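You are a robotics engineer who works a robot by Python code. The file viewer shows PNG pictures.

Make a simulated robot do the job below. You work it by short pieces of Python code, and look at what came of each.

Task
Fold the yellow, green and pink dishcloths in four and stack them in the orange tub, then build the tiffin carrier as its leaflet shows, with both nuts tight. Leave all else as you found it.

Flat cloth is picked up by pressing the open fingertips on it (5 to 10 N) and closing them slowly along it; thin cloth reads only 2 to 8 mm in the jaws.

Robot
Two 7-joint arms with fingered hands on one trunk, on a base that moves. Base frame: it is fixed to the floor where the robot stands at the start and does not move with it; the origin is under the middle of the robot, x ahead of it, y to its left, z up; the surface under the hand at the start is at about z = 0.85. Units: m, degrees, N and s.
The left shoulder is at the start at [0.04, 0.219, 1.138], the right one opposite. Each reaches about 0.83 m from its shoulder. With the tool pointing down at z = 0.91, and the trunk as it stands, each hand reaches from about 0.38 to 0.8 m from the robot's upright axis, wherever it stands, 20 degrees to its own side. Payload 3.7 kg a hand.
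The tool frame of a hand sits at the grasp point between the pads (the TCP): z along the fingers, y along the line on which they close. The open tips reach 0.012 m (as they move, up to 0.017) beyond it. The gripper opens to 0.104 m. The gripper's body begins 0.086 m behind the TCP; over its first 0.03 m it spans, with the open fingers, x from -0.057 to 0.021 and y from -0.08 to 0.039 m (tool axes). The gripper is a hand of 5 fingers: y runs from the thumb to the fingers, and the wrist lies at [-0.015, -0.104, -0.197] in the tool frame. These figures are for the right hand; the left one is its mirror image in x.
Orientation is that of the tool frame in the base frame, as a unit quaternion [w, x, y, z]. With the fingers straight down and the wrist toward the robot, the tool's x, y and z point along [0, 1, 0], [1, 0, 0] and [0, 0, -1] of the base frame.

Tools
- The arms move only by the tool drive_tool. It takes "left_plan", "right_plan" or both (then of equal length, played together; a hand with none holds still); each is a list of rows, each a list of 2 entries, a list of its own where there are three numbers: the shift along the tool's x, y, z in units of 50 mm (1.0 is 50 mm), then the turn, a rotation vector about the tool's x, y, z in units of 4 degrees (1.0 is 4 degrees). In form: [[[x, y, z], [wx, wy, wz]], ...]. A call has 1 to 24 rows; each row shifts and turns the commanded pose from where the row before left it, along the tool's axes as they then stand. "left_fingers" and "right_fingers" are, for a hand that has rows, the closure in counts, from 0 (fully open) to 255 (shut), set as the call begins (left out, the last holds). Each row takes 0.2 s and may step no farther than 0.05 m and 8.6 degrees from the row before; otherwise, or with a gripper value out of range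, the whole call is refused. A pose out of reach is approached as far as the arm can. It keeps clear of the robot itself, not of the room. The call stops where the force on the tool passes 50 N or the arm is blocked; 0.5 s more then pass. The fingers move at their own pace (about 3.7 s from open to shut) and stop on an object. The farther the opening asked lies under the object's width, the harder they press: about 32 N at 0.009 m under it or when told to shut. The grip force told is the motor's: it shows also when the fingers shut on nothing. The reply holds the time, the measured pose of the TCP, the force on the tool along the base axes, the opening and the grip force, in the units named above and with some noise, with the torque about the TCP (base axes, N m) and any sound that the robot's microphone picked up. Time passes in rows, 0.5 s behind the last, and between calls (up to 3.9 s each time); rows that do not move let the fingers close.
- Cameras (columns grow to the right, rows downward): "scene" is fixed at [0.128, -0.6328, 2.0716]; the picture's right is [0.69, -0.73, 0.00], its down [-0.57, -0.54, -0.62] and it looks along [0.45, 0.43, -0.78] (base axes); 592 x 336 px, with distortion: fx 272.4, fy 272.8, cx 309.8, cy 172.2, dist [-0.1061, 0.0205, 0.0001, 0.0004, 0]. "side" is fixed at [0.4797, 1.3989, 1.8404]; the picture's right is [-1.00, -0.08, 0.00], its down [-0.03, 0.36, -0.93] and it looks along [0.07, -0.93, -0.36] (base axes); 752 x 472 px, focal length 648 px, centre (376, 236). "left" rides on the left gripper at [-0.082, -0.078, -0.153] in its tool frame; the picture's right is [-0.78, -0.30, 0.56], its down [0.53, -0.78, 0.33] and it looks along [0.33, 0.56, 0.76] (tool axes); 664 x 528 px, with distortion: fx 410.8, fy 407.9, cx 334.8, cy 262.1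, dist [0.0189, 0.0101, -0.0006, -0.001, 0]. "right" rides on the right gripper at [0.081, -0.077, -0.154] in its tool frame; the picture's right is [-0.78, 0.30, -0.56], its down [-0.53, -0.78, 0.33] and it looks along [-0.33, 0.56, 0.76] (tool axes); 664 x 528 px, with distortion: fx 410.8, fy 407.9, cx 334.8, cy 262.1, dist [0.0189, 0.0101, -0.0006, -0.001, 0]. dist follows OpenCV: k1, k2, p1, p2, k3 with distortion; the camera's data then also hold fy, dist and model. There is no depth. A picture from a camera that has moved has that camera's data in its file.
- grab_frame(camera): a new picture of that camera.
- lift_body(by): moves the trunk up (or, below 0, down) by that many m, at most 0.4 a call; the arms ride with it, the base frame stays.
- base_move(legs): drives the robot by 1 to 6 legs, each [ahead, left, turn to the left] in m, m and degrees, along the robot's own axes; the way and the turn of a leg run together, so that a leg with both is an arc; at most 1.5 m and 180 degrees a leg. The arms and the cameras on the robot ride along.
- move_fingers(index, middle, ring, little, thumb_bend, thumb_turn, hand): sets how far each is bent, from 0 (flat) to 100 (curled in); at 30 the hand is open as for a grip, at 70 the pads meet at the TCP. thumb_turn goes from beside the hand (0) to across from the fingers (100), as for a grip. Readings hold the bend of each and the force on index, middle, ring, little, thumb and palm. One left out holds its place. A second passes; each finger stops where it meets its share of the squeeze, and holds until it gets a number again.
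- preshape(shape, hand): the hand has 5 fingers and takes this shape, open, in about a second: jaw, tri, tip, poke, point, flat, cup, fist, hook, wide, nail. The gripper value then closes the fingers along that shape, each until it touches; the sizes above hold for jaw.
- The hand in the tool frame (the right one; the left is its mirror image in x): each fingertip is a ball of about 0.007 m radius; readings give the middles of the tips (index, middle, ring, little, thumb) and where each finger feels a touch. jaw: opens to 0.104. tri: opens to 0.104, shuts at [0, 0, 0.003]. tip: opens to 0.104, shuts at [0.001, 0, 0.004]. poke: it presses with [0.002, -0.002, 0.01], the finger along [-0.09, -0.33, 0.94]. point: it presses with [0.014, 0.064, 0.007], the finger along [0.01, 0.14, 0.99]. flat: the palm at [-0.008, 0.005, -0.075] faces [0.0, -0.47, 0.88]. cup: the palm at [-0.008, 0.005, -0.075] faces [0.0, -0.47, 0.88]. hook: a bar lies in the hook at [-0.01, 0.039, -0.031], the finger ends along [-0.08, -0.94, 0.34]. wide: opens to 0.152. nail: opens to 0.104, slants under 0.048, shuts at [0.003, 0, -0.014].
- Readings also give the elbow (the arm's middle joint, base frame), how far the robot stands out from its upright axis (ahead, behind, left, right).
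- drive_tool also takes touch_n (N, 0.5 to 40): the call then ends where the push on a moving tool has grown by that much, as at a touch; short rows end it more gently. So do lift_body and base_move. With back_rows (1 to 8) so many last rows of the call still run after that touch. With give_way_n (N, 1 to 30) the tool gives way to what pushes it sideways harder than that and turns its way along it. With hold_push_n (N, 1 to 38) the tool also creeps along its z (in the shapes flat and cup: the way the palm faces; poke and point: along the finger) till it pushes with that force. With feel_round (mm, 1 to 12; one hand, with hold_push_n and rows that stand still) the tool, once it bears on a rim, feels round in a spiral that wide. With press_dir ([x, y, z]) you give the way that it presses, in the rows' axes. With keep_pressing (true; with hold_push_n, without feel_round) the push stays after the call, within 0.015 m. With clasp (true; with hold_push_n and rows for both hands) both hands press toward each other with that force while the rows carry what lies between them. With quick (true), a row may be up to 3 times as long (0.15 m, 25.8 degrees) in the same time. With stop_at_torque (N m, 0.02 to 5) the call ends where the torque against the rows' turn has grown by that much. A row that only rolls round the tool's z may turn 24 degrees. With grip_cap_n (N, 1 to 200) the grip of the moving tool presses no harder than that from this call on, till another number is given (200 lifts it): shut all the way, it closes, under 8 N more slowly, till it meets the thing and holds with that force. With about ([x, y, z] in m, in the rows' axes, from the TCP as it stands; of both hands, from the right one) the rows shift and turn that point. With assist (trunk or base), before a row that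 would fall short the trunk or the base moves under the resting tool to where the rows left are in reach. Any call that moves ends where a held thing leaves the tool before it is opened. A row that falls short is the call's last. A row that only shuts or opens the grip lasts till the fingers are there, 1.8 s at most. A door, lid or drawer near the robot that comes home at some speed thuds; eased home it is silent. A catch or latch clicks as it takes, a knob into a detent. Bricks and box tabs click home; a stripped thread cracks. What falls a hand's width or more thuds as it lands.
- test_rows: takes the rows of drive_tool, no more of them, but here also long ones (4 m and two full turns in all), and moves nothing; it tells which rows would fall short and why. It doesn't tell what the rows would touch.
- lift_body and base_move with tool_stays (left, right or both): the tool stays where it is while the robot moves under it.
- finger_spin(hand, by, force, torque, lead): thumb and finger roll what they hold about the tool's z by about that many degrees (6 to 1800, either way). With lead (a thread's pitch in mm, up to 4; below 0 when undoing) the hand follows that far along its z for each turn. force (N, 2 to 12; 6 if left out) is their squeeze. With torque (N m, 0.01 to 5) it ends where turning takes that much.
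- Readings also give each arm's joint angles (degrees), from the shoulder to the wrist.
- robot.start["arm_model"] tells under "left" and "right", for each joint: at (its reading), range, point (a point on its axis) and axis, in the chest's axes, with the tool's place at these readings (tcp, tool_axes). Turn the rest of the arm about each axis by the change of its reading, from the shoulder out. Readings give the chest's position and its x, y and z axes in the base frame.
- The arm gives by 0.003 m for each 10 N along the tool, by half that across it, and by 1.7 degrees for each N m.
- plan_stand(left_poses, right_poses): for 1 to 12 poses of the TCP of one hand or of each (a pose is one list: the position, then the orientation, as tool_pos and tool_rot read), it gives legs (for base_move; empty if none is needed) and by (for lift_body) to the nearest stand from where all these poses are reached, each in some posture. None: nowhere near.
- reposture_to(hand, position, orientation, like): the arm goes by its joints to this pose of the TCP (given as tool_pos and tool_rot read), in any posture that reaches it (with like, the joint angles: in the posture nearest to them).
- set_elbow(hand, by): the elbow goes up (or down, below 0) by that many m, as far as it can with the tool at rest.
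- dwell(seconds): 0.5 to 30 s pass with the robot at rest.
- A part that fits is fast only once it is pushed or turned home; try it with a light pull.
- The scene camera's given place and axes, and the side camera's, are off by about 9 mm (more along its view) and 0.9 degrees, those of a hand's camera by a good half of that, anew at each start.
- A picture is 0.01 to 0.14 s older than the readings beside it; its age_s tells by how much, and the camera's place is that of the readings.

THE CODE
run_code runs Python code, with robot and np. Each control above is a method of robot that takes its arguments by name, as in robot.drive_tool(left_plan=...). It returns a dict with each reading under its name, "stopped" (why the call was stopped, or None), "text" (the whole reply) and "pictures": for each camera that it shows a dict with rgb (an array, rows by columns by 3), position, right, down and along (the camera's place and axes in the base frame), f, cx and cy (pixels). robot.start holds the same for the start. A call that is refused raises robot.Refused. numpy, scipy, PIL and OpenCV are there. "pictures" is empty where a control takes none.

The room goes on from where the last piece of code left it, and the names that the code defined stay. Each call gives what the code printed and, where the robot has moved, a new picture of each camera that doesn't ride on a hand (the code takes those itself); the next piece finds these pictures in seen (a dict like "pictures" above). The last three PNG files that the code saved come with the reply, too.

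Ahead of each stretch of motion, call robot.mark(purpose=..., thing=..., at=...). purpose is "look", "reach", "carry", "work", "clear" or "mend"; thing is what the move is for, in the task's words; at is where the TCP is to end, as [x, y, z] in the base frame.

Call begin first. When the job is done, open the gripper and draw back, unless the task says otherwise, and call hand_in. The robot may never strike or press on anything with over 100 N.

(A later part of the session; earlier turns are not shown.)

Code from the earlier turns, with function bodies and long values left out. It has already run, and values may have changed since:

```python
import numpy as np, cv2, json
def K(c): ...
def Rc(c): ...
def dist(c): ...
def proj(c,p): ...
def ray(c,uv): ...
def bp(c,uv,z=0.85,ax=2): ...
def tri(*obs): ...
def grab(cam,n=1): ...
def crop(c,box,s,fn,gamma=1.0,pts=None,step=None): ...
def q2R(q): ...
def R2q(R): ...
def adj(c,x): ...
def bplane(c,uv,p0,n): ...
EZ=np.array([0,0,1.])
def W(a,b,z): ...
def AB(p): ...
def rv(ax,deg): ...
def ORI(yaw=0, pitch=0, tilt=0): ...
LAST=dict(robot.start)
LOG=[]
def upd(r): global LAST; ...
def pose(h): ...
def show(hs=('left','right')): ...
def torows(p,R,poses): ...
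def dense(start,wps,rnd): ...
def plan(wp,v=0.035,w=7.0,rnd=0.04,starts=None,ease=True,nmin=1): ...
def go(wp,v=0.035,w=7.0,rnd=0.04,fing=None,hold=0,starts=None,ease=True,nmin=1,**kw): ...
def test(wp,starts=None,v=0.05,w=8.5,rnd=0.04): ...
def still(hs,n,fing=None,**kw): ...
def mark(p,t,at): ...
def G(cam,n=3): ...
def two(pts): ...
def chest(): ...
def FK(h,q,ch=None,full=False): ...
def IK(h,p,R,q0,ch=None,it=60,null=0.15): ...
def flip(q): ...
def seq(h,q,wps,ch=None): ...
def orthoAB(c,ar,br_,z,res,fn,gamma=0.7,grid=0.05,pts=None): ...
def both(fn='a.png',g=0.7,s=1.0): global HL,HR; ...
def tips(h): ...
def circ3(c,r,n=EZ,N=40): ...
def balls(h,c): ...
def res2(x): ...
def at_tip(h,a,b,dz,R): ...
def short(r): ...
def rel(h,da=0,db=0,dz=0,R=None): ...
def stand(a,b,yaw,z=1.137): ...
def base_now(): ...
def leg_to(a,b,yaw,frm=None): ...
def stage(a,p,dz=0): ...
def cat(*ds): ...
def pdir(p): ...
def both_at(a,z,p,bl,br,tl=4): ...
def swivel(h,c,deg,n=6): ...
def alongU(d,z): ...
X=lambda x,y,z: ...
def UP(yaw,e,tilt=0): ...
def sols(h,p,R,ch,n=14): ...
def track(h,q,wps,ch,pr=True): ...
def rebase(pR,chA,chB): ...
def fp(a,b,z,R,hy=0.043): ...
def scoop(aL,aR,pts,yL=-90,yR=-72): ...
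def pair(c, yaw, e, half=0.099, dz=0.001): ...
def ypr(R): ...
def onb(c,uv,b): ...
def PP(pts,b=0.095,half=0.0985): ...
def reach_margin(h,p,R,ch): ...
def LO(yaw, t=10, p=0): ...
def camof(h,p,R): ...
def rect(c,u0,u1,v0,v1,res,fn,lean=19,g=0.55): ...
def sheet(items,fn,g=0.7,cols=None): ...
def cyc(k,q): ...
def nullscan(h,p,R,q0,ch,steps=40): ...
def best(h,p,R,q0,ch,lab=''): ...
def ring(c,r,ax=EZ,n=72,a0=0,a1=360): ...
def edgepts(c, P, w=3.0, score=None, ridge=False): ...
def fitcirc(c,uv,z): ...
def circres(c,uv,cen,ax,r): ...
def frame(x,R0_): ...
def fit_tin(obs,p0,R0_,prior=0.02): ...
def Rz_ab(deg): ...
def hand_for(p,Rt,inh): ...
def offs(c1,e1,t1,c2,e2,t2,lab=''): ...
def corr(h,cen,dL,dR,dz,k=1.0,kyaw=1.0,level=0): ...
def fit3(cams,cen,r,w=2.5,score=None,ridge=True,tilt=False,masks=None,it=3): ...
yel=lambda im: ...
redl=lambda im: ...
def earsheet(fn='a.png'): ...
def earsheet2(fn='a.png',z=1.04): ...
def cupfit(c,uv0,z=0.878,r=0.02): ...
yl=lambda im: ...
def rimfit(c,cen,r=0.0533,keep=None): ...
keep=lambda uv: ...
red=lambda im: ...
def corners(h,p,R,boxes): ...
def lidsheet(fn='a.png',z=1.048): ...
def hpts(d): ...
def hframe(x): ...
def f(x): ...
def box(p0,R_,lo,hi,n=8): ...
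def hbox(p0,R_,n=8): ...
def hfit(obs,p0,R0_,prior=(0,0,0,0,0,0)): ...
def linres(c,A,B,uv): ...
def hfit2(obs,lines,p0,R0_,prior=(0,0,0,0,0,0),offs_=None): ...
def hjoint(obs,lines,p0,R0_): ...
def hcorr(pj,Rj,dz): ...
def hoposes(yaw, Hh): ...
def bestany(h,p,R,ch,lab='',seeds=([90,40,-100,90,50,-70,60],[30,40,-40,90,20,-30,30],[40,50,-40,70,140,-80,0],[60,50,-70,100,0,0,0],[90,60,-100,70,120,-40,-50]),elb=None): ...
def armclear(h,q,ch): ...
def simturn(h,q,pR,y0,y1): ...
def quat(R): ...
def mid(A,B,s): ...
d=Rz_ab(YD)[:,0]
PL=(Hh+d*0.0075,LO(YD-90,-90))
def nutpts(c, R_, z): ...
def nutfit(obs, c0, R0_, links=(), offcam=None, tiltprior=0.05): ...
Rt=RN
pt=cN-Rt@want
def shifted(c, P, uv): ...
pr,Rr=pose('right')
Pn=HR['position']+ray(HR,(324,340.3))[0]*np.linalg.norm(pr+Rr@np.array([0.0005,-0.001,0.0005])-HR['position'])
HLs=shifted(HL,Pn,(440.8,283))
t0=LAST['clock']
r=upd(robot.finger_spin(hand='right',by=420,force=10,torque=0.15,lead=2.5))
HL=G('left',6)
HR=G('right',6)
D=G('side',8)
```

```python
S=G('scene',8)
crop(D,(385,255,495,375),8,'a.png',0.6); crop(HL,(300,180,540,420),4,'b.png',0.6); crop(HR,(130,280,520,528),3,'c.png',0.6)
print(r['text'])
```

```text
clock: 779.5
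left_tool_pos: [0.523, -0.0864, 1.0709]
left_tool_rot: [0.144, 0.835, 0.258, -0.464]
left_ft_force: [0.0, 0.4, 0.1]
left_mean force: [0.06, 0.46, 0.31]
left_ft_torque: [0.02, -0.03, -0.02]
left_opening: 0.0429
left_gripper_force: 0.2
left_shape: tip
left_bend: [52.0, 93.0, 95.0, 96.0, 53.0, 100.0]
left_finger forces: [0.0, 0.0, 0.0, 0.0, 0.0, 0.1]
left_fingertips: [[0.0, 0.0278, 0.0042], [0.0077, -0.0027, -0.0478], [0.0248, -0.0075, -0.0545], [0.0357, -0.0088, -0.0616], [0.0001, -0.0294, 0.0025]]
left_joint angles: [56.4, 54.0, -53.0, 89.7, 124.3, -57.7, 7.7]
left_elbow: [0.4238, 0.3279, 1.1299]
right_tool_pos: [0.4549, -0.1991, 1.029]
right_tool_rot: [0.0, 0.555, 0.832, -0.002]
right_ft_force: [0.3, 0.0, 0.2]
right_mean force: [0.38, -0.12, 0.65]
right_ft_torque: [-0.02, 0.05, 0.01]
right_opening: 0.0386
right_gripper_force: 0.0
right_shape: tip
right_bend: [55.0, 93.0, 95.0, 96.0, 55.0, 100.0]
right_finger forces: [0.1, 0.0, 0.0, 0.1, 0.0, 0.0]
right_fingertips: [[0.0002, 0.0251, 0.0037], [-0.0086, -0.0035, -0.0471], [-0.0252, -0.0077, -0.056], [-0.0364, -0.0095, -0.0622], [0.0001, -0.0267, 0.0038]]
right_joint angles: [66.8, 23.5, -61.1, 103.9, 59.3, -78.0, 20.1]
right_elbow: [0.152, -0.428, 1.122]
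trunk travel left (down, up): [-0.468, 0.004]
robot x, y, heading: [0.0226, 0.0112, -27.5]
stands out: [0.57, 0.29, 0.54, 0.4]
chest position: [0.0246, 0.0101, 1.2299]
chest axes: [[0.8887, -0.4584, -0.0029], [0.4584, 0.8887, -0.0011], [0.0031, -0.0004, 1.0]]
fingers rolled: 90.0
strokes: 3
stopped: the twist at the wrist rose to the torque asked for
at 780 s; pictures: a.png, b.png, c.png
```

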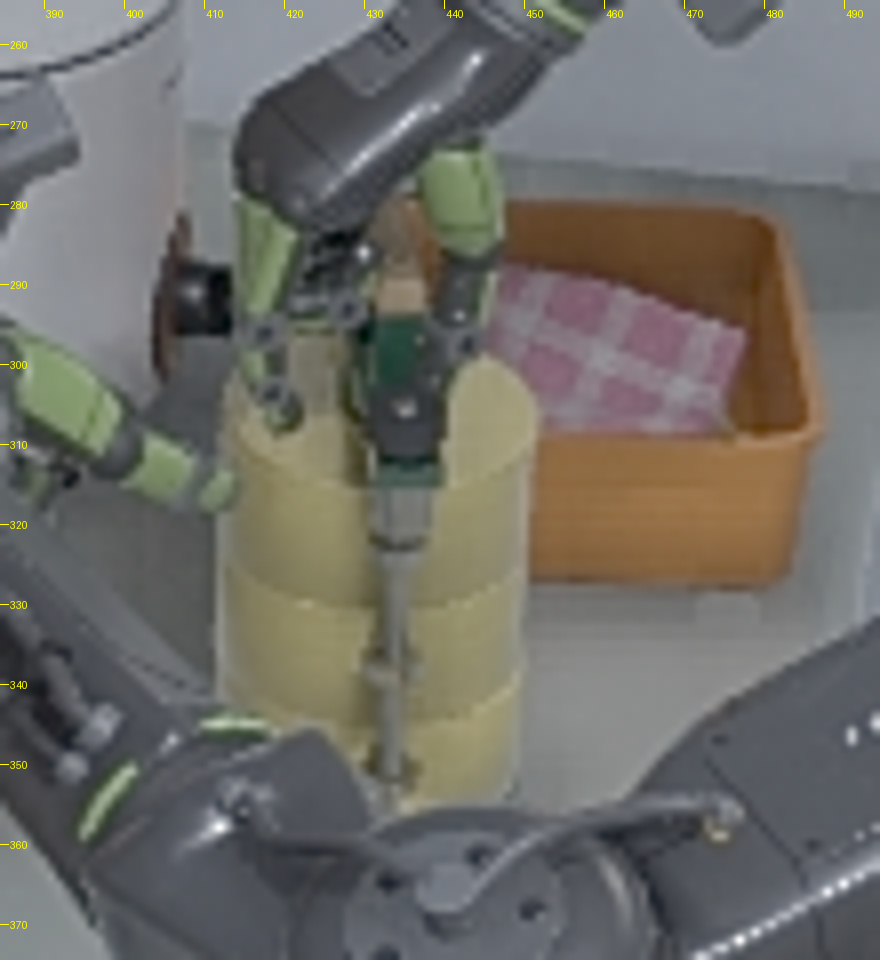

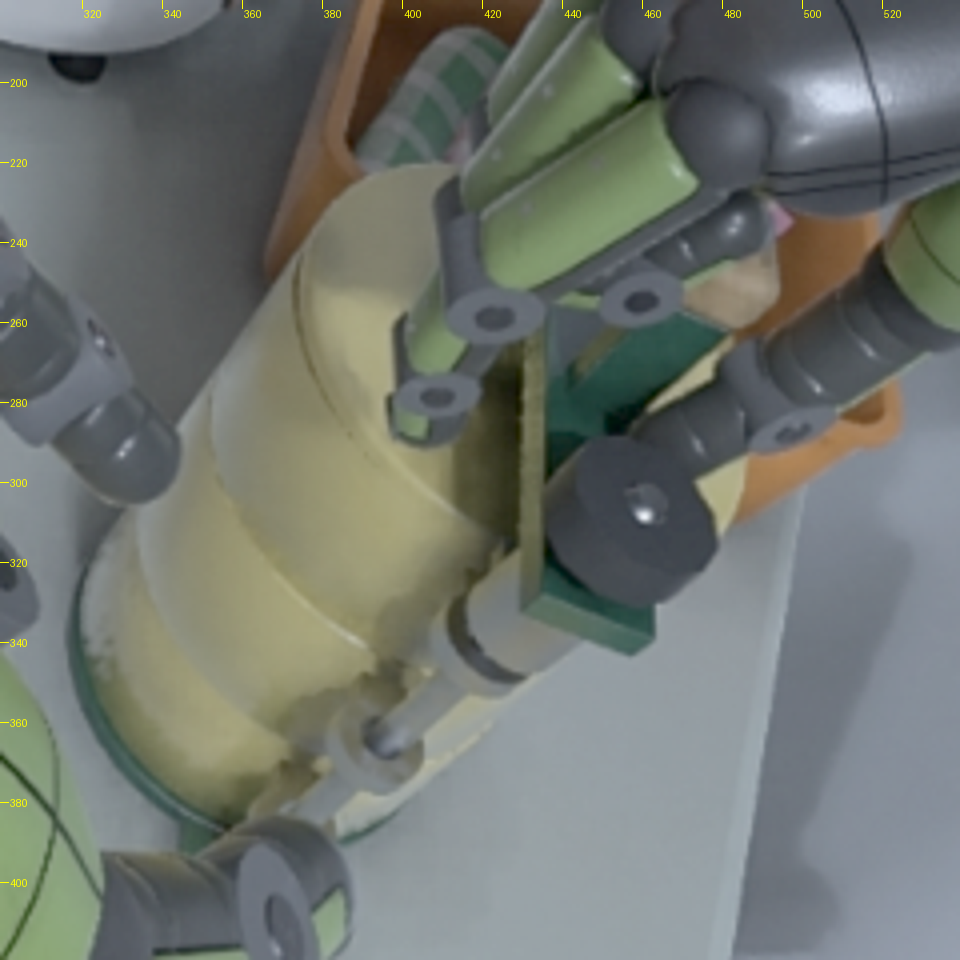

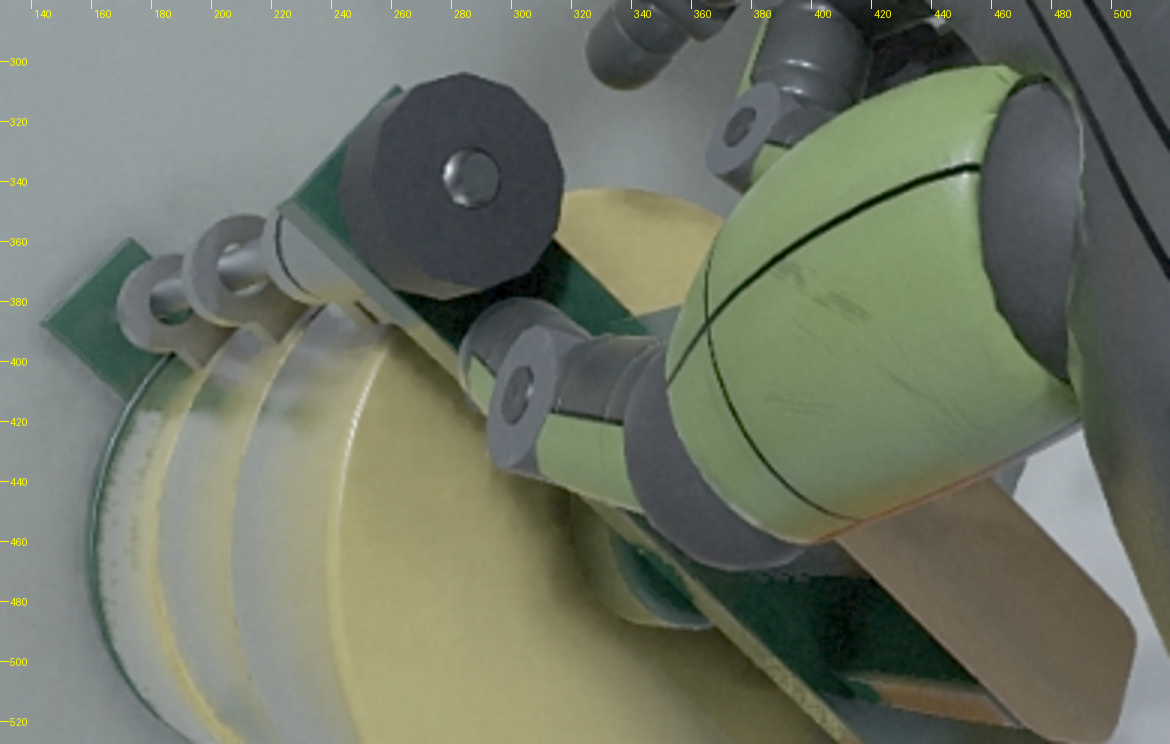

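```python
dHL=HLs['position']-HL['position'] if False else W(-0.0035,0.0,0.0)
HLs2=dict(HL); HLs2['position']=HLs['position']
res_={}
for lab,u1,u2 in [('nut hole',(286.3,338.8),(459.3,306)),('rod tip',(289.3,338),(461.8,303.7)),('bar top corner near',(228,346),(463,338)),('bar top corner far',(262,307.7),(435,328)),('bar low corner near',(222,349.5),(457.5,343.2))]:
    P,res=tri((HR,u1),(HLs2,u2)); res_[lab]=P; print(lab,AB(P),res)
for lab,uv,z in [('frame arm corner near',(143,388),0.855),('frame arm corner far',(173,358.5),0.855),('ear 1',(186,379),0.889),('ear 2',(210,367.5),0.935)]:
    print(lab,AB(bp(HR,uv,z)[0]))
A_,B_=bp(HR,[(228,346),(415,527)],1.0141); e=AB(B_-A_); print('bar heading',np.degrees(np.arctan2(e[1],e[0])))
A_,B_=bp(HLs2,[(435,328),(436.3,262)],1.0141); e=AB(B_-A_); print('bar heading',np.degrees(np.arctan2(e[1],e[0])))
```

```text
nut hole [ 0.4628 -0.1125  1.0303] [0. 0.]
rod tip [ 0.4626 -0.1127  1.0332] [0.0001 0.0001]
bar top corner near [ 0.4466 -0.1033  1.014 ] [0.0005 0.0005]
bar top corner far [ 0.469  -0.096   1.0145] [0.0001 0.0001]
bar low corner near [ 0.4464 -0.1034  1.0065] [0.0003 0.0003]
frame arm corner near [ 0.4429 -0.1034  0.855 ]
frame arm corner far [ 0.4699 -0.0957  0.855 ]
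ear 1 [ 0.4609 -0.1123  0.889 ]
ear 2 [ 0.4625 -0.1115  0.935 ]
bar heading -73.57000626150702
bar heading -76.41702427398728
at 780 s; pictures: none, as the robot has not moved
```

```python
pr,Rr=pose('right'); pl,Rl_=pose('left')
HO_R=(pt.copy(),Rt.copy()); preR=(pt-Rt[:,2]*0.026,Rt)
mark('clear','first nut',pr+EZ*0.05)
wp=dict(left=[(W(0.545,0.01,1.045),LO(-47,-45)),(W(0.565,0.025,1.0),LO(-48,-25)),(W(0.58,0.032,0.95),LO(-49,-5)),(W(0.585,0.034,0.912),ORI(-49))],
        right=[(pr+EZ*0.045,Rr),(W(0.465,-0.12,1.11),ORI(25,22)),(W(0.415,-0.115,1.125),ORI(28,62)),preR])
q=track('right',LAST['right_joint angles'],wp['right'],chest()); q=track('left',LAST['left_joint angles'],wp['left'],chest()); print(armclear('left',q,chest()))
t=test(wp)
if 'every row' in t['text']:
    r=go(dict(right=wp['right'][:1]),v=0.015,touch_n=4)
    if not r['stopped']:
        mark('reach','second nut',W(0.585,0.034,0.864))
        wp=dict(left=[wp['left'][1],wp['left'][2],wp['left'][3]],right=wp['right'][1:])
        r=go(wp,v=0.03,w=7,rnd=0.03,fing=dict(right=135,left=150)); show(); print(armclear('left',np.array(LAST['left_joint angles']),chest()))
        HL=G('left',6); u=proj(HL,W(0.585,0.034,0.861))[0]; sheet([(HL,u,40,11)],'a.png',g=0.42); both('b.png')
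```

```text
right [ 0.48 -0.12  1.07] [ 72.  23. -59. 103.  64. -82.  21.] err 0.000 step 3 elb [ 0.23 -0.4   1.15] wr [ 0.4  -0.19  1.27]
  right [ 0.46 -0.12  1.11] [ 63.  32. -55. 123.  46. -70.  36.] err 0.000 step 7 elb [ 0.18 -0.43  1.12] wr [ 0.32 -0.21  1.25]
  right [ 0.42 -0.12  1.12] [ 23.  40. -42. 138.   0. -26.  45.] err 0.000 step 9 elb [ 0.04 -0.42  1.  ] wr [ 0.23 -0.23  1.13]
  right [ 0.37 -0.11  1.12] [  3.  32. -30. 122.  -6.  29.  44.] err 0.000 step 12 elb [-0.03 -0.37  0.96] wr [ 0.24 -0.26  1.02]
  left [0.55 0.01 1.04] [ 60.  54. -56.  90. 113. -59.   7.] err 0.000 step 6 elb [0.37 0.39 1.14] wr [0.58 0.19 1.17]
  left [0.56 0.02 1.  ] [ 63.  54. -62.  94.  94. -57.   9.] err 0.000 step 7 elb [0.38 0.39 1.15] wr [0.57 0.17 1.17]
  left [0.58 0.03 0.95] [ 64.  52. -70.  99.  70. -54.  16.] err 0.000 step 9 elb [0.38 0.38 1.14] wr [0.54 0.13 1.15]
  left [0.58 0.03 0.91] [ 61.  51. -73.  99.  60. -52.  18.] err 0.000 step 9 elb [0.38 0.38 1.13] wr [0.53 0.12 1.11]
0.1148016081664516
every row is in reach
left fingertips at the last pose, as now bent (base frame): [[0.599, -0.085, 0.908], [0.588, -0.054, 0.96], [0.601, -0.042, 0.967], [0.609, -0.034, 0.974], [0.568, -0.035, 0.909]]
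right fingertips at the last pose, as now bent (base frame): [[0.348, -0.167, 1.15], [0.312, -0.204, 1.12], [0.314, -0.223, 1.117], [0.315, -0.235, 1.116], [0.348, -0.169, 1.098]]
t 785.9 stopped: None base [0.0226, 0.0112, -27.5] chest z 1.2296
  left xyz [ 0.5826 -0.0606  0.912 ] abz [0.5847 0.0343 0.912 ] F [-0.3, 0.3, 0.6] T [0.02, -0.02, -0.01] open 0.0429 grip 0.1 ff [0.0, 0.0, 0.0, 0.0, 0.0, 0.1] 
     q [61.1, 51.3, -72.8, 99.1, 60.2, -51.4, 18.7] elbow [0.4331, 0.3099, 1.132]
  right xyz [ 0.3452 -0.1705  1.1236] abz [ 0.3682 -0.1125  1.1236] F [-0.2, 0.1, 0.4] T [-0.01, 0.08, -0.07] open 0.0483 grip 0.0 ff [0.0, 0.0, 0.0, 0.0, 0.0, 0.0] 
     q [4.8, 34.3, -32.8, 122.4, 0.4, 28.4, 38.5] elbow [-0.0869, -0.3709, 0.9639]
0.11629305267010344
at 786 s; pictures: scene, side, _x.png, a.png, b.png
```

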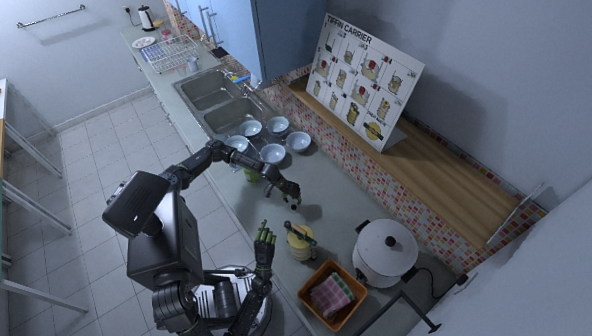

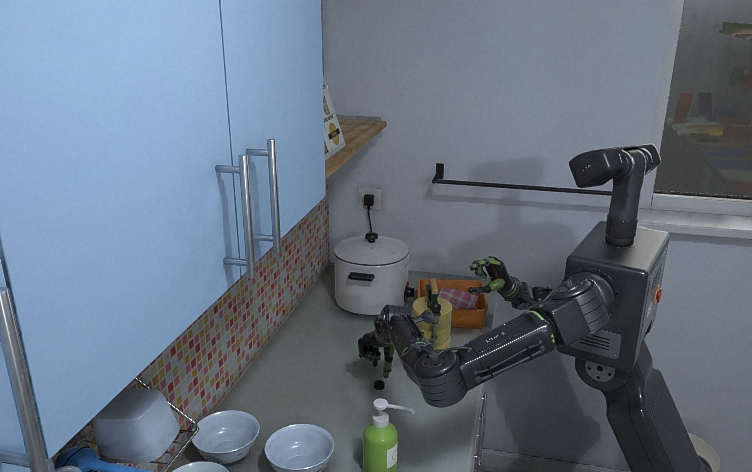

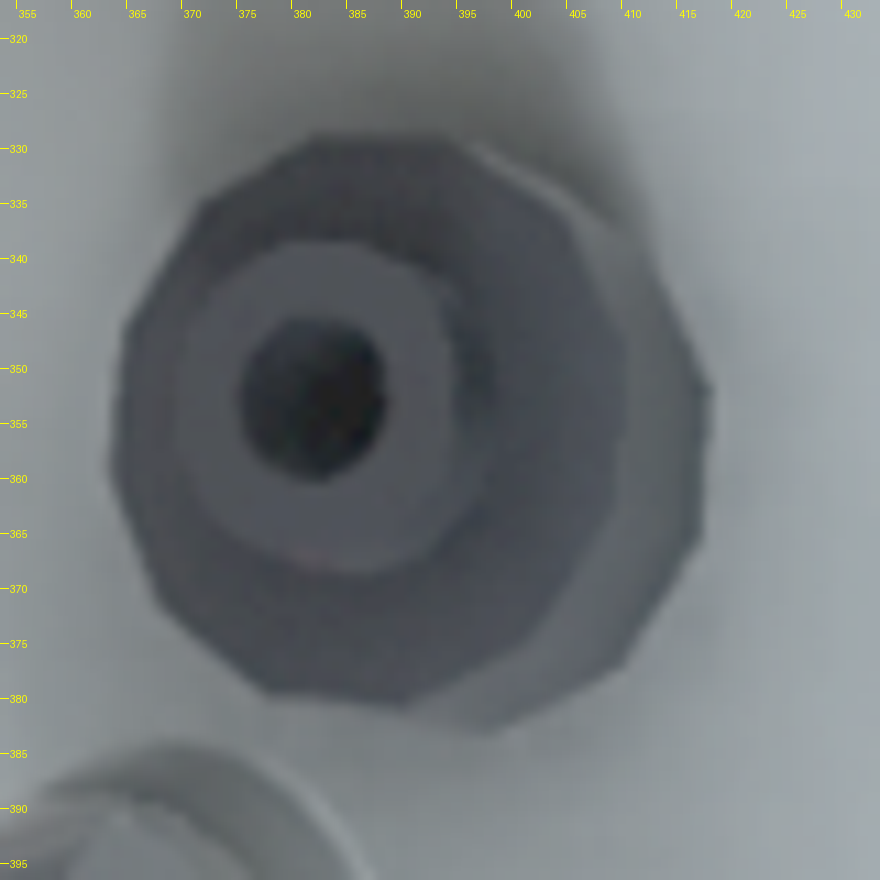

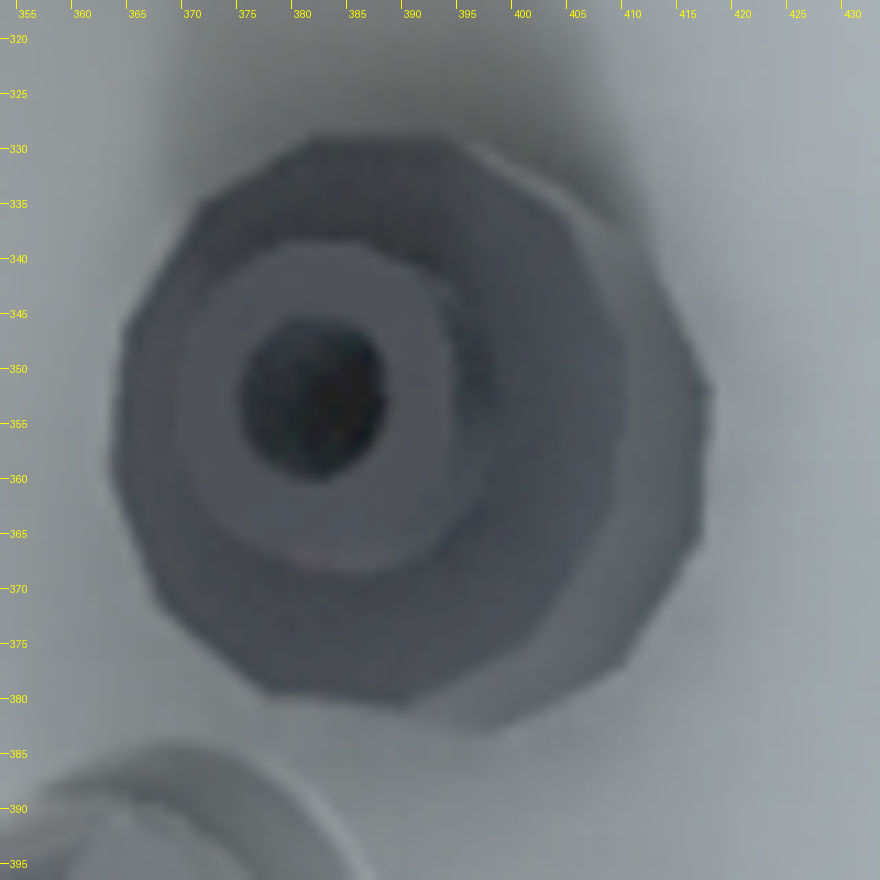

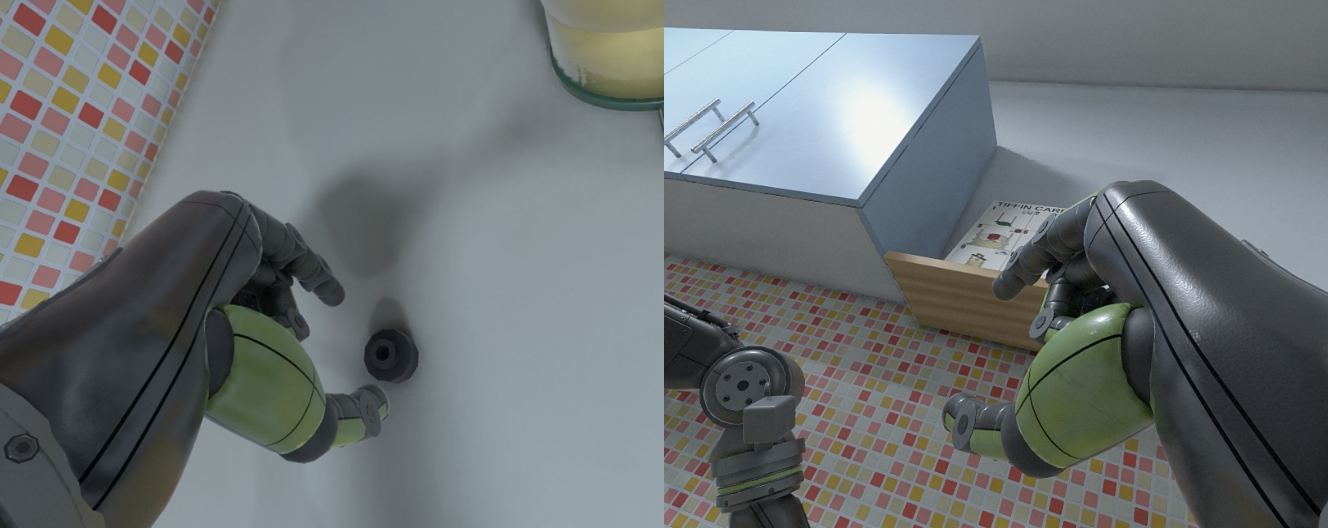

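```python
top=np.array([(363.2,359),(364.6,346.3),(371.7,335),(382.3,328.4),(394.5,328.8),(405,336),(410.6,348),(409.5,362),(402,374.3),(390,380.8),(377.7,379.8),(368,371.5)])
for z in (0.859,0.861,0.863):
    c_,rr,sd=fitcirc(HL,top,z); P=AB(bp(HL,top,z)-c_); va=np.round(np.degrees(np.arctan2(P[:,1],P[:,0]))%30,1).mean(); print(AB(c_),round(rr,5),sd,va)
c_,rr,sd=fitcirc(HL,top,0.861)
Rn=ORI(va-15-60); print(va-75)
r=go(dict(left=[(np.r_[c_[:2],0.885],Rn),(np.r_[c_[:2],0.857],Rn)]),v=0.005,rnd=0.005,touch_n=2.5); show('left'); print([AB(x) for x in tips('left')[[0,4]]],LAST.get('left_touch'))
HL=G('left',4); crop(HL,(290,270,420,430),6,'a.png',0.5);
```

```text
[0.5915 0.0335 0.859 ] 0.01512 7.244355438828289e-05 26.433333333333337
[0.5904 0.0335 0.861 ] 0.01498 7.175747062316514e-05 26.433333333333337
[0.5893 0.0336 0.863 ] 0.01484 7.107141020250472e-05 26.433333333333337
-48.56666666666666
STOP stopped in row 13 (left hand): the force on the tool changed by as much as was asked; the commanded pose now lies on the row's line, as far along as the tool got
t 788.9 stopped: stopped in row 13 (left hand): the force on the tool changed by as much as was asked; the commanded pose now lies on the row's line, as far along as the tool got base [0.0226, 0.0112, -27.5] chest z 1.2296
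  left xyz [ 0.588  -0.063   0.8656] abz [0.5905 0.0329 0.8656] F [-0.3, 0.1, 1.2] T [0.02, -0.04, 0.0] open 0.0428 grip 0.0 ff [0.8, 0.1, 0.0, 0.0, 0.0, 0.0] 
     q [56.7, 48.7, -73.7, 93.7, 56.9, -46.2, 17.9] elbow [0.4289, 0.2997, 1.1119]
[array([0.6089, 0.012 , 0.8615]), array([0.571 , 0.0549, 0.863 ])] [[-0.0036, 0.0311, 0.0123], None, None, None, None]
at 789 s; pictures: scene, side, a.png
```

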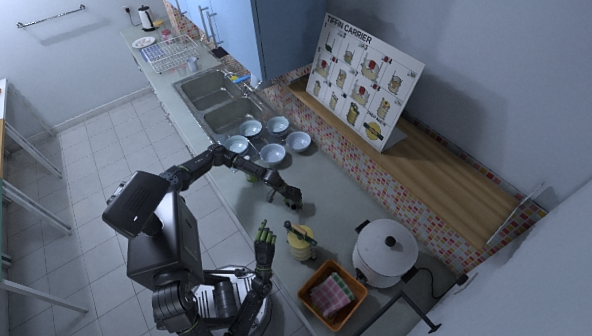

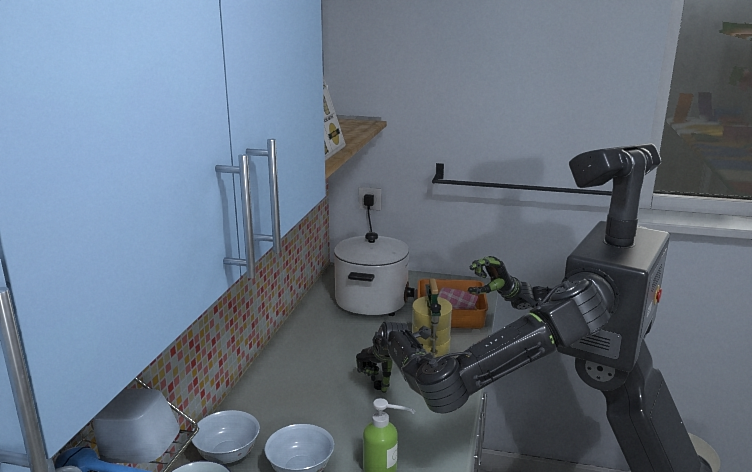

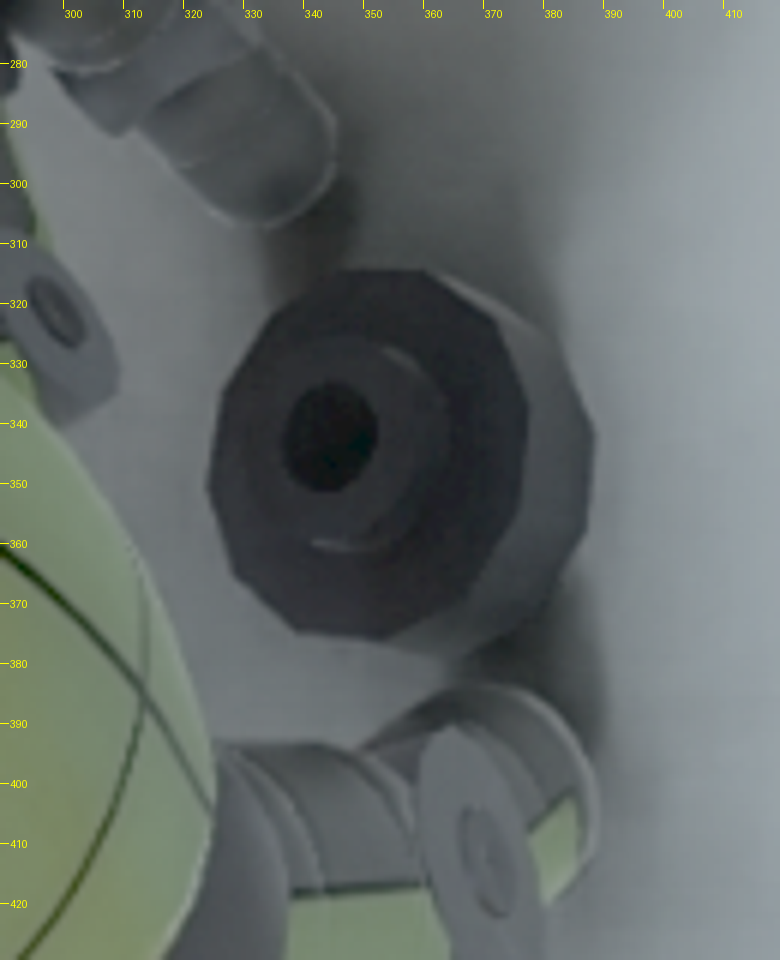

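```python
print(PL,d,HO_R,preR)
show(LAST) if False else None
```

```text
(array([ 0.3814, -0.1483,  1.13  ]), array([[ 0.    ,  0.5835, -0.8121],
       [ 0.    , -0.8121, -0.5835],
       [-1.    ,  0.    , -0.    ]])) [0.8121 0.5835 0.    ] (array([ 0.3666, -0.1549,  1.1245]), array([[-0.5714, -0.0114,  0.8206],
       [ 0.8206,  0.0094,  0.5715],
       [-0.0142,  0.9999,  0.004 ]])) (array([ 0.3453, -0.1697,  1.1244]), array([[-0.5714, -0.0114,  0.8206],
       [ 0.8206,  0.0094,  0.5715],
       [-0.0142,  0.9999,  0.004 ]]))
at 789 s; pictures: none, as the robot has not moved
```

```python
mark('reach','second nut',pose('left')[0])
still('left',7,dict(left=255),grip_cap_n=10); show('left'); print(LAST['left_fingertips'])
both('a.png')
```

```text
t 791.6 stopped: None base [0.0226, 0.0112, -27.5] chest z 1.2296
  left xyz [ 0.588  -0.0628  0.8654] abz [0.5904 0.033  0.8654] F [-0.4, 0.4, 1.0] T [0.02, -0.01, -0.02] open 0.0239 grip 10.1 ff [9.6, 0.1, 0.0, 0.0, 9.2, 0.1] 
     q [56.7, 48.7, -73.7, 93.7, 57.0, -46.2, 17.9] elbow [0.4289, 0.2997, 1.1119]
[[0.0004, 0.0169, 0.0042], [0.0087, -0.0016, -0.0593], [0.0249, -0.0062, -0.0654], [0.0369, -0.0059, -0.0696], [0.0002, -0.0211, 0.0029]]
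at 792 s; pictures: scene, side, a.png
```

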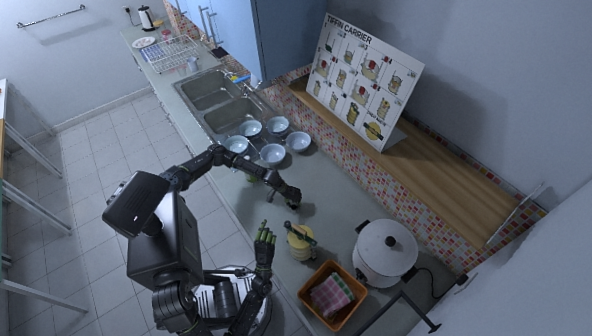

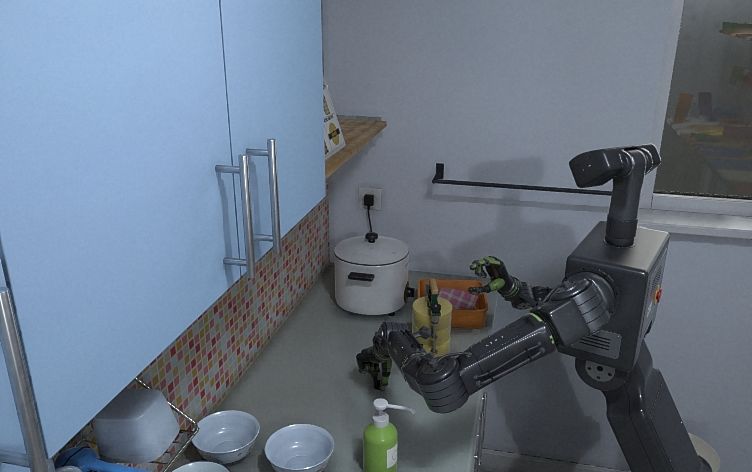

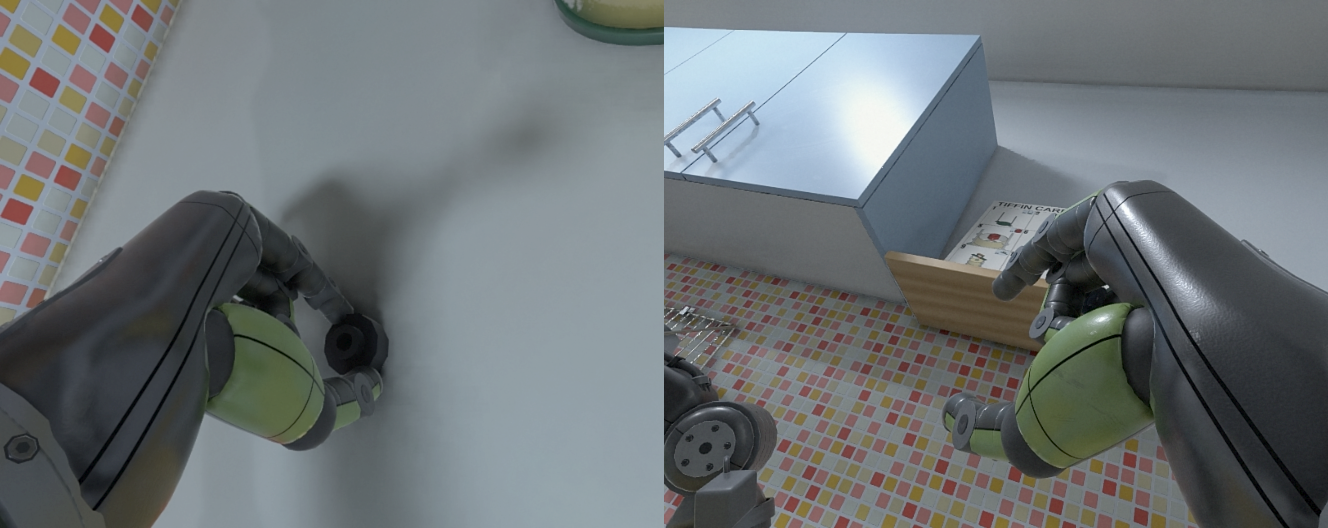

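```python
print(type(LOG),len(LOG),type(LOG[-1]))
for r in LOG[-45:]:
    try: print(r['clock'],np.round(AB(np.array(r['left_tool_pos'])),4),r['left_opening'],r['left_gripper_force'],r['left_fingertips'][0],r['left_fingertips'][4],'| R',np.round(AB(np.array(r['right_tool_pos'])),4),r['right_opening'],r['right_gripper_force'])
    except Exception as e: print(e); break
sheet([(HL,(352,345),50,8)],'b.png',g=0.5)
```

```text
<class 'list'> 231 <class 'dict'>
609.0 [ 0.4842 -0.1857  0.972 ] 0.0334 6.6 [-0.0078, 0.0231, 0.0037] [-0.0003, -0.026, 0.0025] | R [ 0.2503 -0.2892  1.0343] 0.0287 0.0
610.3 [ 0.4832 -0.186   0.9717] 0.0391 0.0 [-0.0092, 0.0258, 0.0037] [0.0005, -0.0297, 0.0031] | R [ 0.2498 -0.2893  1.0344] 0.0287 0.0
611.8 [ 0.4855 -0.1847  1.0318] 0.0393 0.0 [-0.0083, 0.0266, 0.004] [0.0003, -0.028, 0.0033] | R [ 0.2503 -0.2892  1.0342] 0.0287 0.0
615.4 [ 0.7854 -0.2301  0.9031] 0.0505 0.1 [-0.0081, 0.032, 0.0043] [0.0006, -0.0324, 0.0036] | R [ 0.2511 -0.2887  1.0343] 0.0287 0.0
617.8 [ 0.7864 -0.2386  0.8726] 0.0509 0.0 [-0.0081, 0.032, 0.0043] [0.0006, -0.0324, 0.0036] | R [ 0.2512 -0.2888  1.0343] 0.0287 0.1
618.7 [ 0.7875 -0.2402  0.8727] 0.0507 0.0 [-0.0081, 0.032, 0.0043] [0.0006, -0.0324, 0.0036] | R [ 0.2502 -0.2887  1.0344] 0.0287 0.1
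622.3 [ 0.7875 -0.2398  0.8723] 0.0226 14.4 [-0.0086, 0.0144, 0.0039] [0.0001, -0.0236, 0.003] | R [ 0.2506 -0.2885  1.0344] 0.0287 0.1
627.5 [ 0.4879 -0.1861  1.0624] 0.0217 14.3 [-0.0102, 0.0147, 0.0042] [0.0001, -0.0236, 0.003] | R [ 0.2503 -0.289   1.0343] 0.0287 0.1
629.5 [ 0.4852 -0.1881  1.0442] 0.022 14.1 [-0.0075, 0.015, 0.0041] [0.0001, -0.0236, 0.003] | R [ 0.2503 -0.289   1.0343] 0.0287 0.1
632.2 [ 0.4857 -0.1883  1.0113] 0.022 13.2 [-0.0075, 0.015, 0.0041] [0.0001, -0.0236, 0.003] | R [ 0.2504 -0.2893  1.0341] 0.0287 0.0
633.6 [ 0.4856 -0.1881  1.0115] 0.0469 0.1 [-0.0088, 0.0303, 0.0044] [0.0002, -0.0304, 0.0036] | R [ 0.2501 -0.2891  1.0343] 0.0287 0.1
634.8 [ 0.4857 -0.1878  1.0614] 0.0469 0.0 [-0.0088, 0.0303, 0.0044] [0.0002, -0.0304, 0.0036] | R [ 0.2501 -0.2891  1.0343] 0.0287 0.1
639.1 [ 0.6291 -0.2098  0.9067] 0.0942 0.1 [-0.0089, 0.055, 0.0045] [0.0002, -0.0559, 0.0028] | R [ 0.2509 -0.2883  1.0349] 0.0287 0.0
640.0 [ 0.629  -0.2096  0.9063] 0.0971 0.0 [0.0001, 0.0572, 0.0037] [0.0002, -0.0586, 0.0019] | R [ 0.2509 -0.2885  1.0344] 0.0287 0.0
652.0 [ 0.6274 -0.2142  0.8647] 0.0863 0.0 [-0.0001, 0.0509, 0.0036] [-0.0011, -0.0519, 0.003] | R [ 0.2511 -0.2888  1.0343] 0.0287 0.1
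654.4 [ 0.6273 -0.2146  0.8659] 0.0674 18.3 [0.0, 0.0403, 0.0034] [0.0001, -0.0407, 0.0023] | R [ 0.2507 -0.2888  1.0344] 0.0287 0.1
656.2 [ 0.6306 -0.202   0.9203] 0.0673 18.3 [0.0, 0.0403, 0.0034] [0.0001, -0.0407, 0.0023] | R [ 0.2511 -0.2887  1.0344] 0.0287 0.0
660.4 [ 0.4871 -0.1884  1.0929] 0.0673 17.7 [0.0, 0.0403, 0.0034] [-0.001, -0.041, 0.0032] | R [ 0.2511 -0.2888  1.0342] 0.0287 0.0
661.9 [ 0.4903 -0.1889  1.088 ] 0.0673 18.1 [0.0, 0.0403, 0.0034] [-0.001, -0.041, 0.0032] | R [ 0.2508 -0.2887  1.0343] 0.0287 0.0
664.7 [ 0.4895 -0.1895  1.0634] 0.064 18.0 [0.0, 0.0403, 0.0034] [-0.0004, -0.0409, 0.0028] | R [ 0.251  -0.2888  1.0343] 0.0287 0.0
666.4 [ 0.4899 -0.1892  1.0633] 0.0922 0.1 [-0.0004, 0.0477, 0.0048] [0.0002, -0.0528, 0.0031] | R [ 0.2508 -0.2888  1.0344] 0.0287 0.1
667.6 [ 0.5294 -0.187   1.076 ] 0.0922 0.2 [0.0001, 0.047, 0.0046] [0.0002, -0.0528, 0.0031] | R [ 0.2509 -0.2888  1.0344] 0.0287 0.0
671.2 [ 0.5951 -0.0703  0.9997] 0.0498 0.1 [0.0008, 0.0319, 0.0039] [-0.0003, -0.0335, 0.0028] | R [ 0.2511 -0.2884  1.0344] 0.0287 0.2
674.6 [ 0.5788 -0.0201  0.9151] 0.0498 0.0 [0.0008, 0.0319, 0.0039] [-0.0003, -0.0335, 0.0028] | R [ 0.251  -0.2885  1.0342] 0.0287 0.1
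677.7 [ 0.5793 -0.0224  0.8643] 0.0431 0.1 [-0.0005, 0.028, 0.0045] [-0.0001, -0.0299, 0.0037] | R [ 0.251  -0.2886  1.0343] 0.0287 0.0
680.4 [ 0.5793 -0.0223  0.8647] 0.023 10.4 [0.0002, 0.0201, 0.0038] [-0.0002, -0.0196, 0.0031] | R [ 0.2509 -0.2886  1.0343] 0.0287 0.0
683.5 [ 0.5705 -0.0142  0.9491] 0.0234 4.8 [0.0002, 0.0201, 0.0038] [0.0009, -0.0197, 0.0029] | R [ 0.2027 -0.2983  1.1304] 0.0796 0.2
684.4 [ 0.5704 -0.0142  0.9491] 0.0255 4.7 [0.0002, 0.0201, 0.0038] [0.0001, -0.0214, 0.0031] | R [ 0.2026 -0.2982  1.1304] 0.0954 0.1
690.3 [ 0.5707 -0.0076  0.9492] 0.0245 7.6 [0.0002, 0.0201, 0.0038] [-0.0002, -0.0194, 0.0029] | R [ 0.3519 -0.1304  1.1301] 0.0999 0.1
694.0 [ 0.4001 -0.0837  1.13  ] 0.0236 8.4 [0.0002, 0.0201, 0.0038] [-0.0002, -0.0194, 0.0029] | R [ 0.3711 -0.113   1.13  ] 0.0485 0.0
695.8 [ 0.3992 -0.0832  1.1302] 0.0236 9.0 [0.0002, 0.0201, 0.0038] [-0.0002, -0.0194, 0.0029] | R [ 0.3868 -0.093   1.1247] 0.0485 0.0
698.8 [ 0.399  -0.0833  1.1299] 0.0239 10.0 [0.0002, 0.0201, 0.0038] [0.0007, -0.0198, 0.0031] | R [ 0.3869 -0.0931  1.1249] 0.0245 5.1
700.5 [ 0.3991 -0.0833  1.1302] 0.0429 0.1 [0.0, 0.0278, 0.0042] [0.0001, -0.0294, 0.0025] | R [ 0.3868 -0.0932  1.1246] 0.0245 6.0
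701.8 [ 0.4241 -0.0582  1.1296] 0.0429 0.1 [0.0, 0.0278, 0.0042] [0.0001, -0.0294, 0.0025] | R [ 0.3869 -0.0931  1.1247] 0.0245 5.4
706.1 [ 0.5302 -0.0007  1.0708] 0.0429 0.0 [0.0, 0.0278, 0.0042] [0.0001, -0.0294, 0.0025] | R [ 0.4821 -0.1188  1.0723] 0.0264 5.2
708.2 [ 0.5302 -0.0007  1.0708] 0.0429 0.0 [0.0, 0.0278, 0.0042] [0.0001, -0.0294, 0.0025] | R [ 0.483  -0.1223  1.0512] 0.0268 5.3
710.6 [ 0.5302 -0.0008  1.0709] 0.0429 0.0 [0.0, 0.0278, 0.0042] [0.0001, -0.0294, 0.0025] | R [ 0.4828 -0.1218  1.0407] 0.0268 5.0
712.6 [ 0.5301 -0.0009  1.0708] 0.0429 0.0 [0.0, 0.0278, 0.0042] [0.0001, -0.0294, 0.0025] | R [ 0.4823 -0.122   1.0359] 0.0249 7.4
733.1 [ 0.5302 -0.0007  1.0708] 0.0429 0.1 [0.0, 0.0278, 0.0042] [0.0001, -0.0294, 0.0025] | R [ 0.4825 -0.1224  1.0342] 0.03 0.1
763.7 [ 0.5302 -0.0008  1.0708] 0.0429 0.0 [0.0, 0.0278, 0.0042] [0.0001, -0.0294, 0.0025] | R [ 0.4827 -0.1222  1.0322] 0.0296 0.1
779.5 [ 0.5301 -0.0007  1.0709] 0.0429 0.2 [0.0, 0.0278, 0.0042] [0.0001, -0.0294, 0.0025] | R [ 0.4811 -0.123   1.029 ] 0.0386 0.0
782.0 [ 0.53   -0.0009  1.0709] 0.0429 0.0 [0.0, 0.0278, 0.0042] [0.0001, -0.0294, 0.0025] | R [ 0.4807 -0.1227  1.0744] 0.0386 0.0
785.9 [0.5847 0.0343 0.912 ] 0.0429 0.1 [0.0, 0.0278, 0.0042] [0.0001, -0.0294, 0.0025] | R [ 0.3682 -0.1125  1.1236] 0.0483 0.0
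788.9 [0.5905 0.0329 0.8656] 0.0428 0.0 [0.0, 0.0278, 0.0042] [0.0001, -0.0294, 0.0025] | R [ 0.3686 -0.1128  1.1237] 0.0483 0.0
791.6 [0.5904 0.033  0.8654] 0.0239 10.1 [0.0004, 0.0169, 0.0042] [0.0002, -0.0211, 0.0029] | R [ 0.3685 -0.1127  1.1238] 0.0483 0.1
at 792 s; pictures: _x.png, b.png
```

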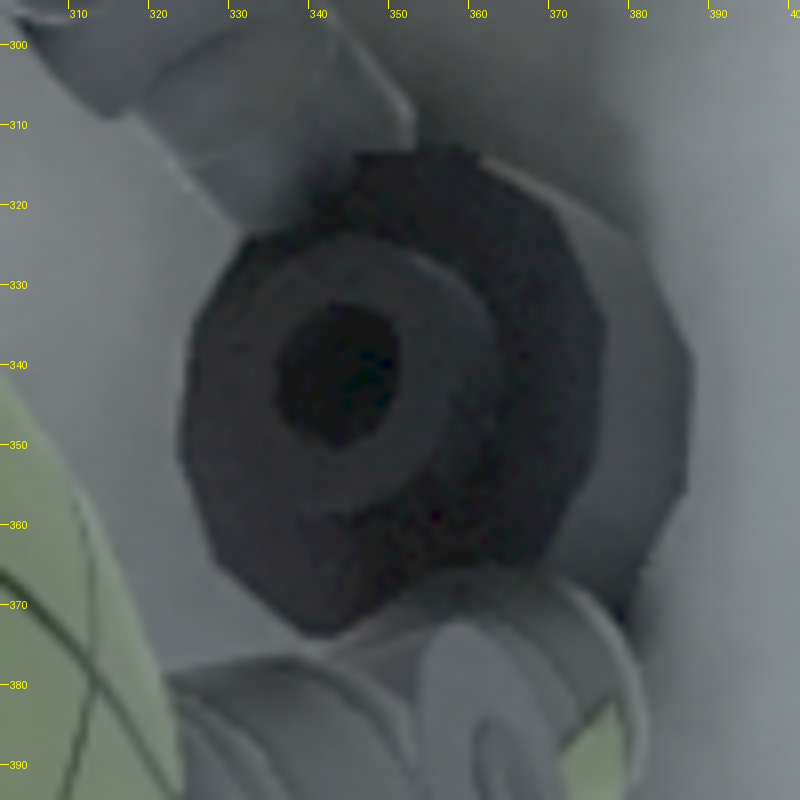

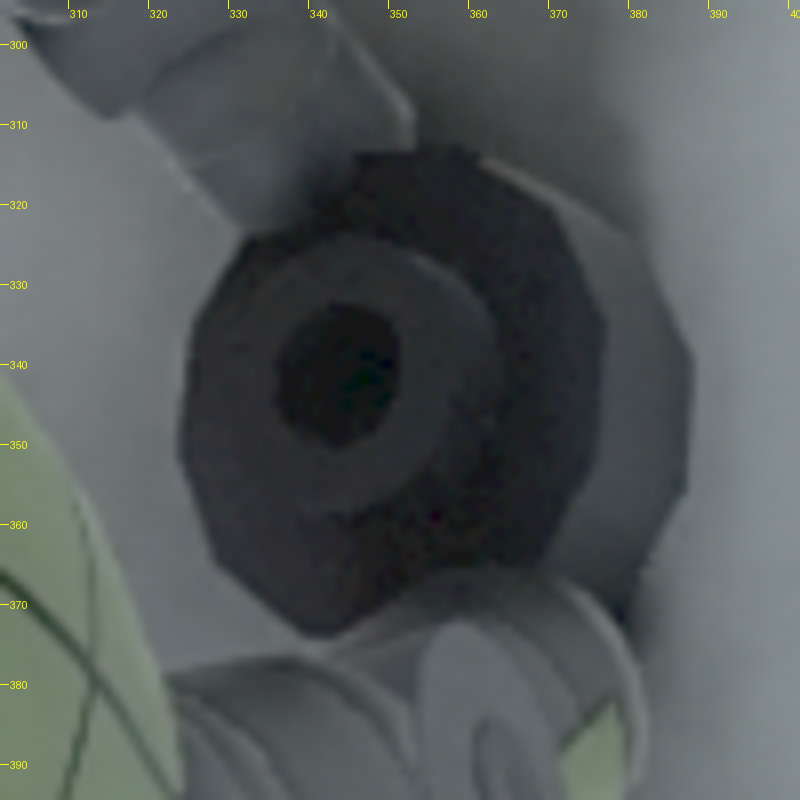

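```python
p,R=pose('left')
wp=dict(left=[(p+EZ*0.04,R),(W(0.53,-0.01,1.05),LO(-42,-35)),(PL[0]+d*0.04,LO(-45,-85)),PL])
r=test(wp)
print(AB(PL[0]))
```

```text
every row is in reach
left fingertips at the last pose, as now bent (base frame): [[0.39, -0.163, 1.131], [0.43, -0.111, 1.123], [0.434, -0.104, 1.106], [0.437, -0.101, 1.094], [0.369, -0.131, 1.131]]
[ 0.4003 -0.0847  1.13  ]
at 792 s; pictures: scene, side
```

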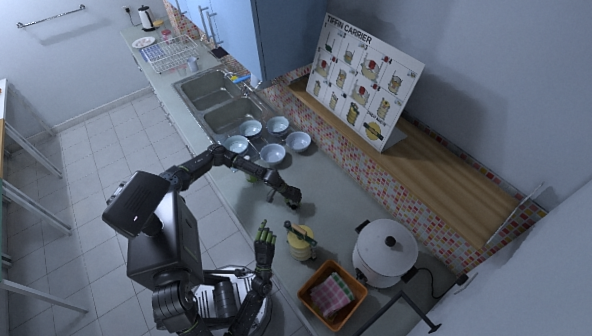

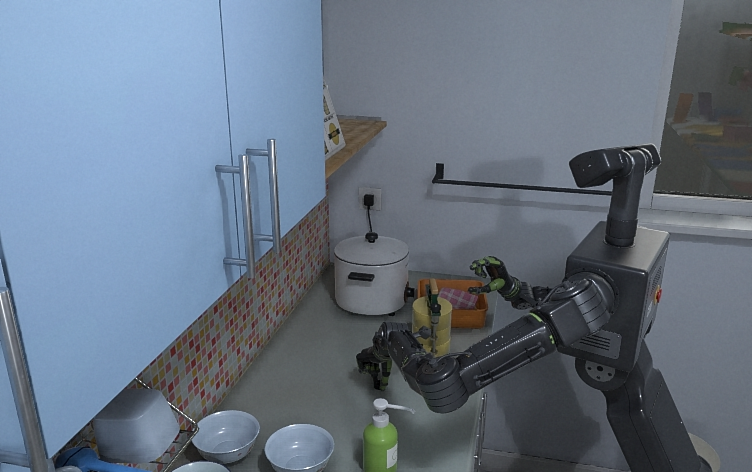

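```python
mark('carry','second nut',PL[0])
go(wp,v=0.025,w=6.0,rnd=0.03); show(); print(armclear('left',LAST['left_joint angles'],chest()))
both('a.png')
sheet([(HR,(327,338),90,4),(HL,(352,345),90,4)],'b.png',g=0.5)
```

```text
t 796.6 stopped: None base [0.0226, 0.0112, -27.5] chest z 1.2296
  left xyz [ 0.3839 -0.1468  1.1311] abz [ 0.4026 -0.0828  1.1311] F [0.5, 0.7, 0.7] T [0.13, -0.1, -0.08] open 0.0239 grip 10.3 ff [8.9, 0.0, 0.0, 0.0, 8.9, 0.1] 
     q [37.7, 49.8, -45.8, 113.3, 134.4, -33.7, 20.3] elbow [0.3909, 0.3281, 1.0679]
  right xyz [ 0.3453 -0.1709  1.1238] abz [ 0.3684 -0.1129  1.1238] F [-0.2, 0.2, 0.1] T [0.02, 0.06, -0.09] open 0.0483 grip 0.0 ff [0.0, 0.0, 0.0, 0.1, 0.1, 0.0] 
     q [4.9, 34.3, -32.8, 122.4, 0.4, 28.3, 38.6] elbow [-0.087, -0.3719, 0.965]
0.09814455258349027
at 797 s; pictures: scene, side, a.png, _x.png, b.png
```

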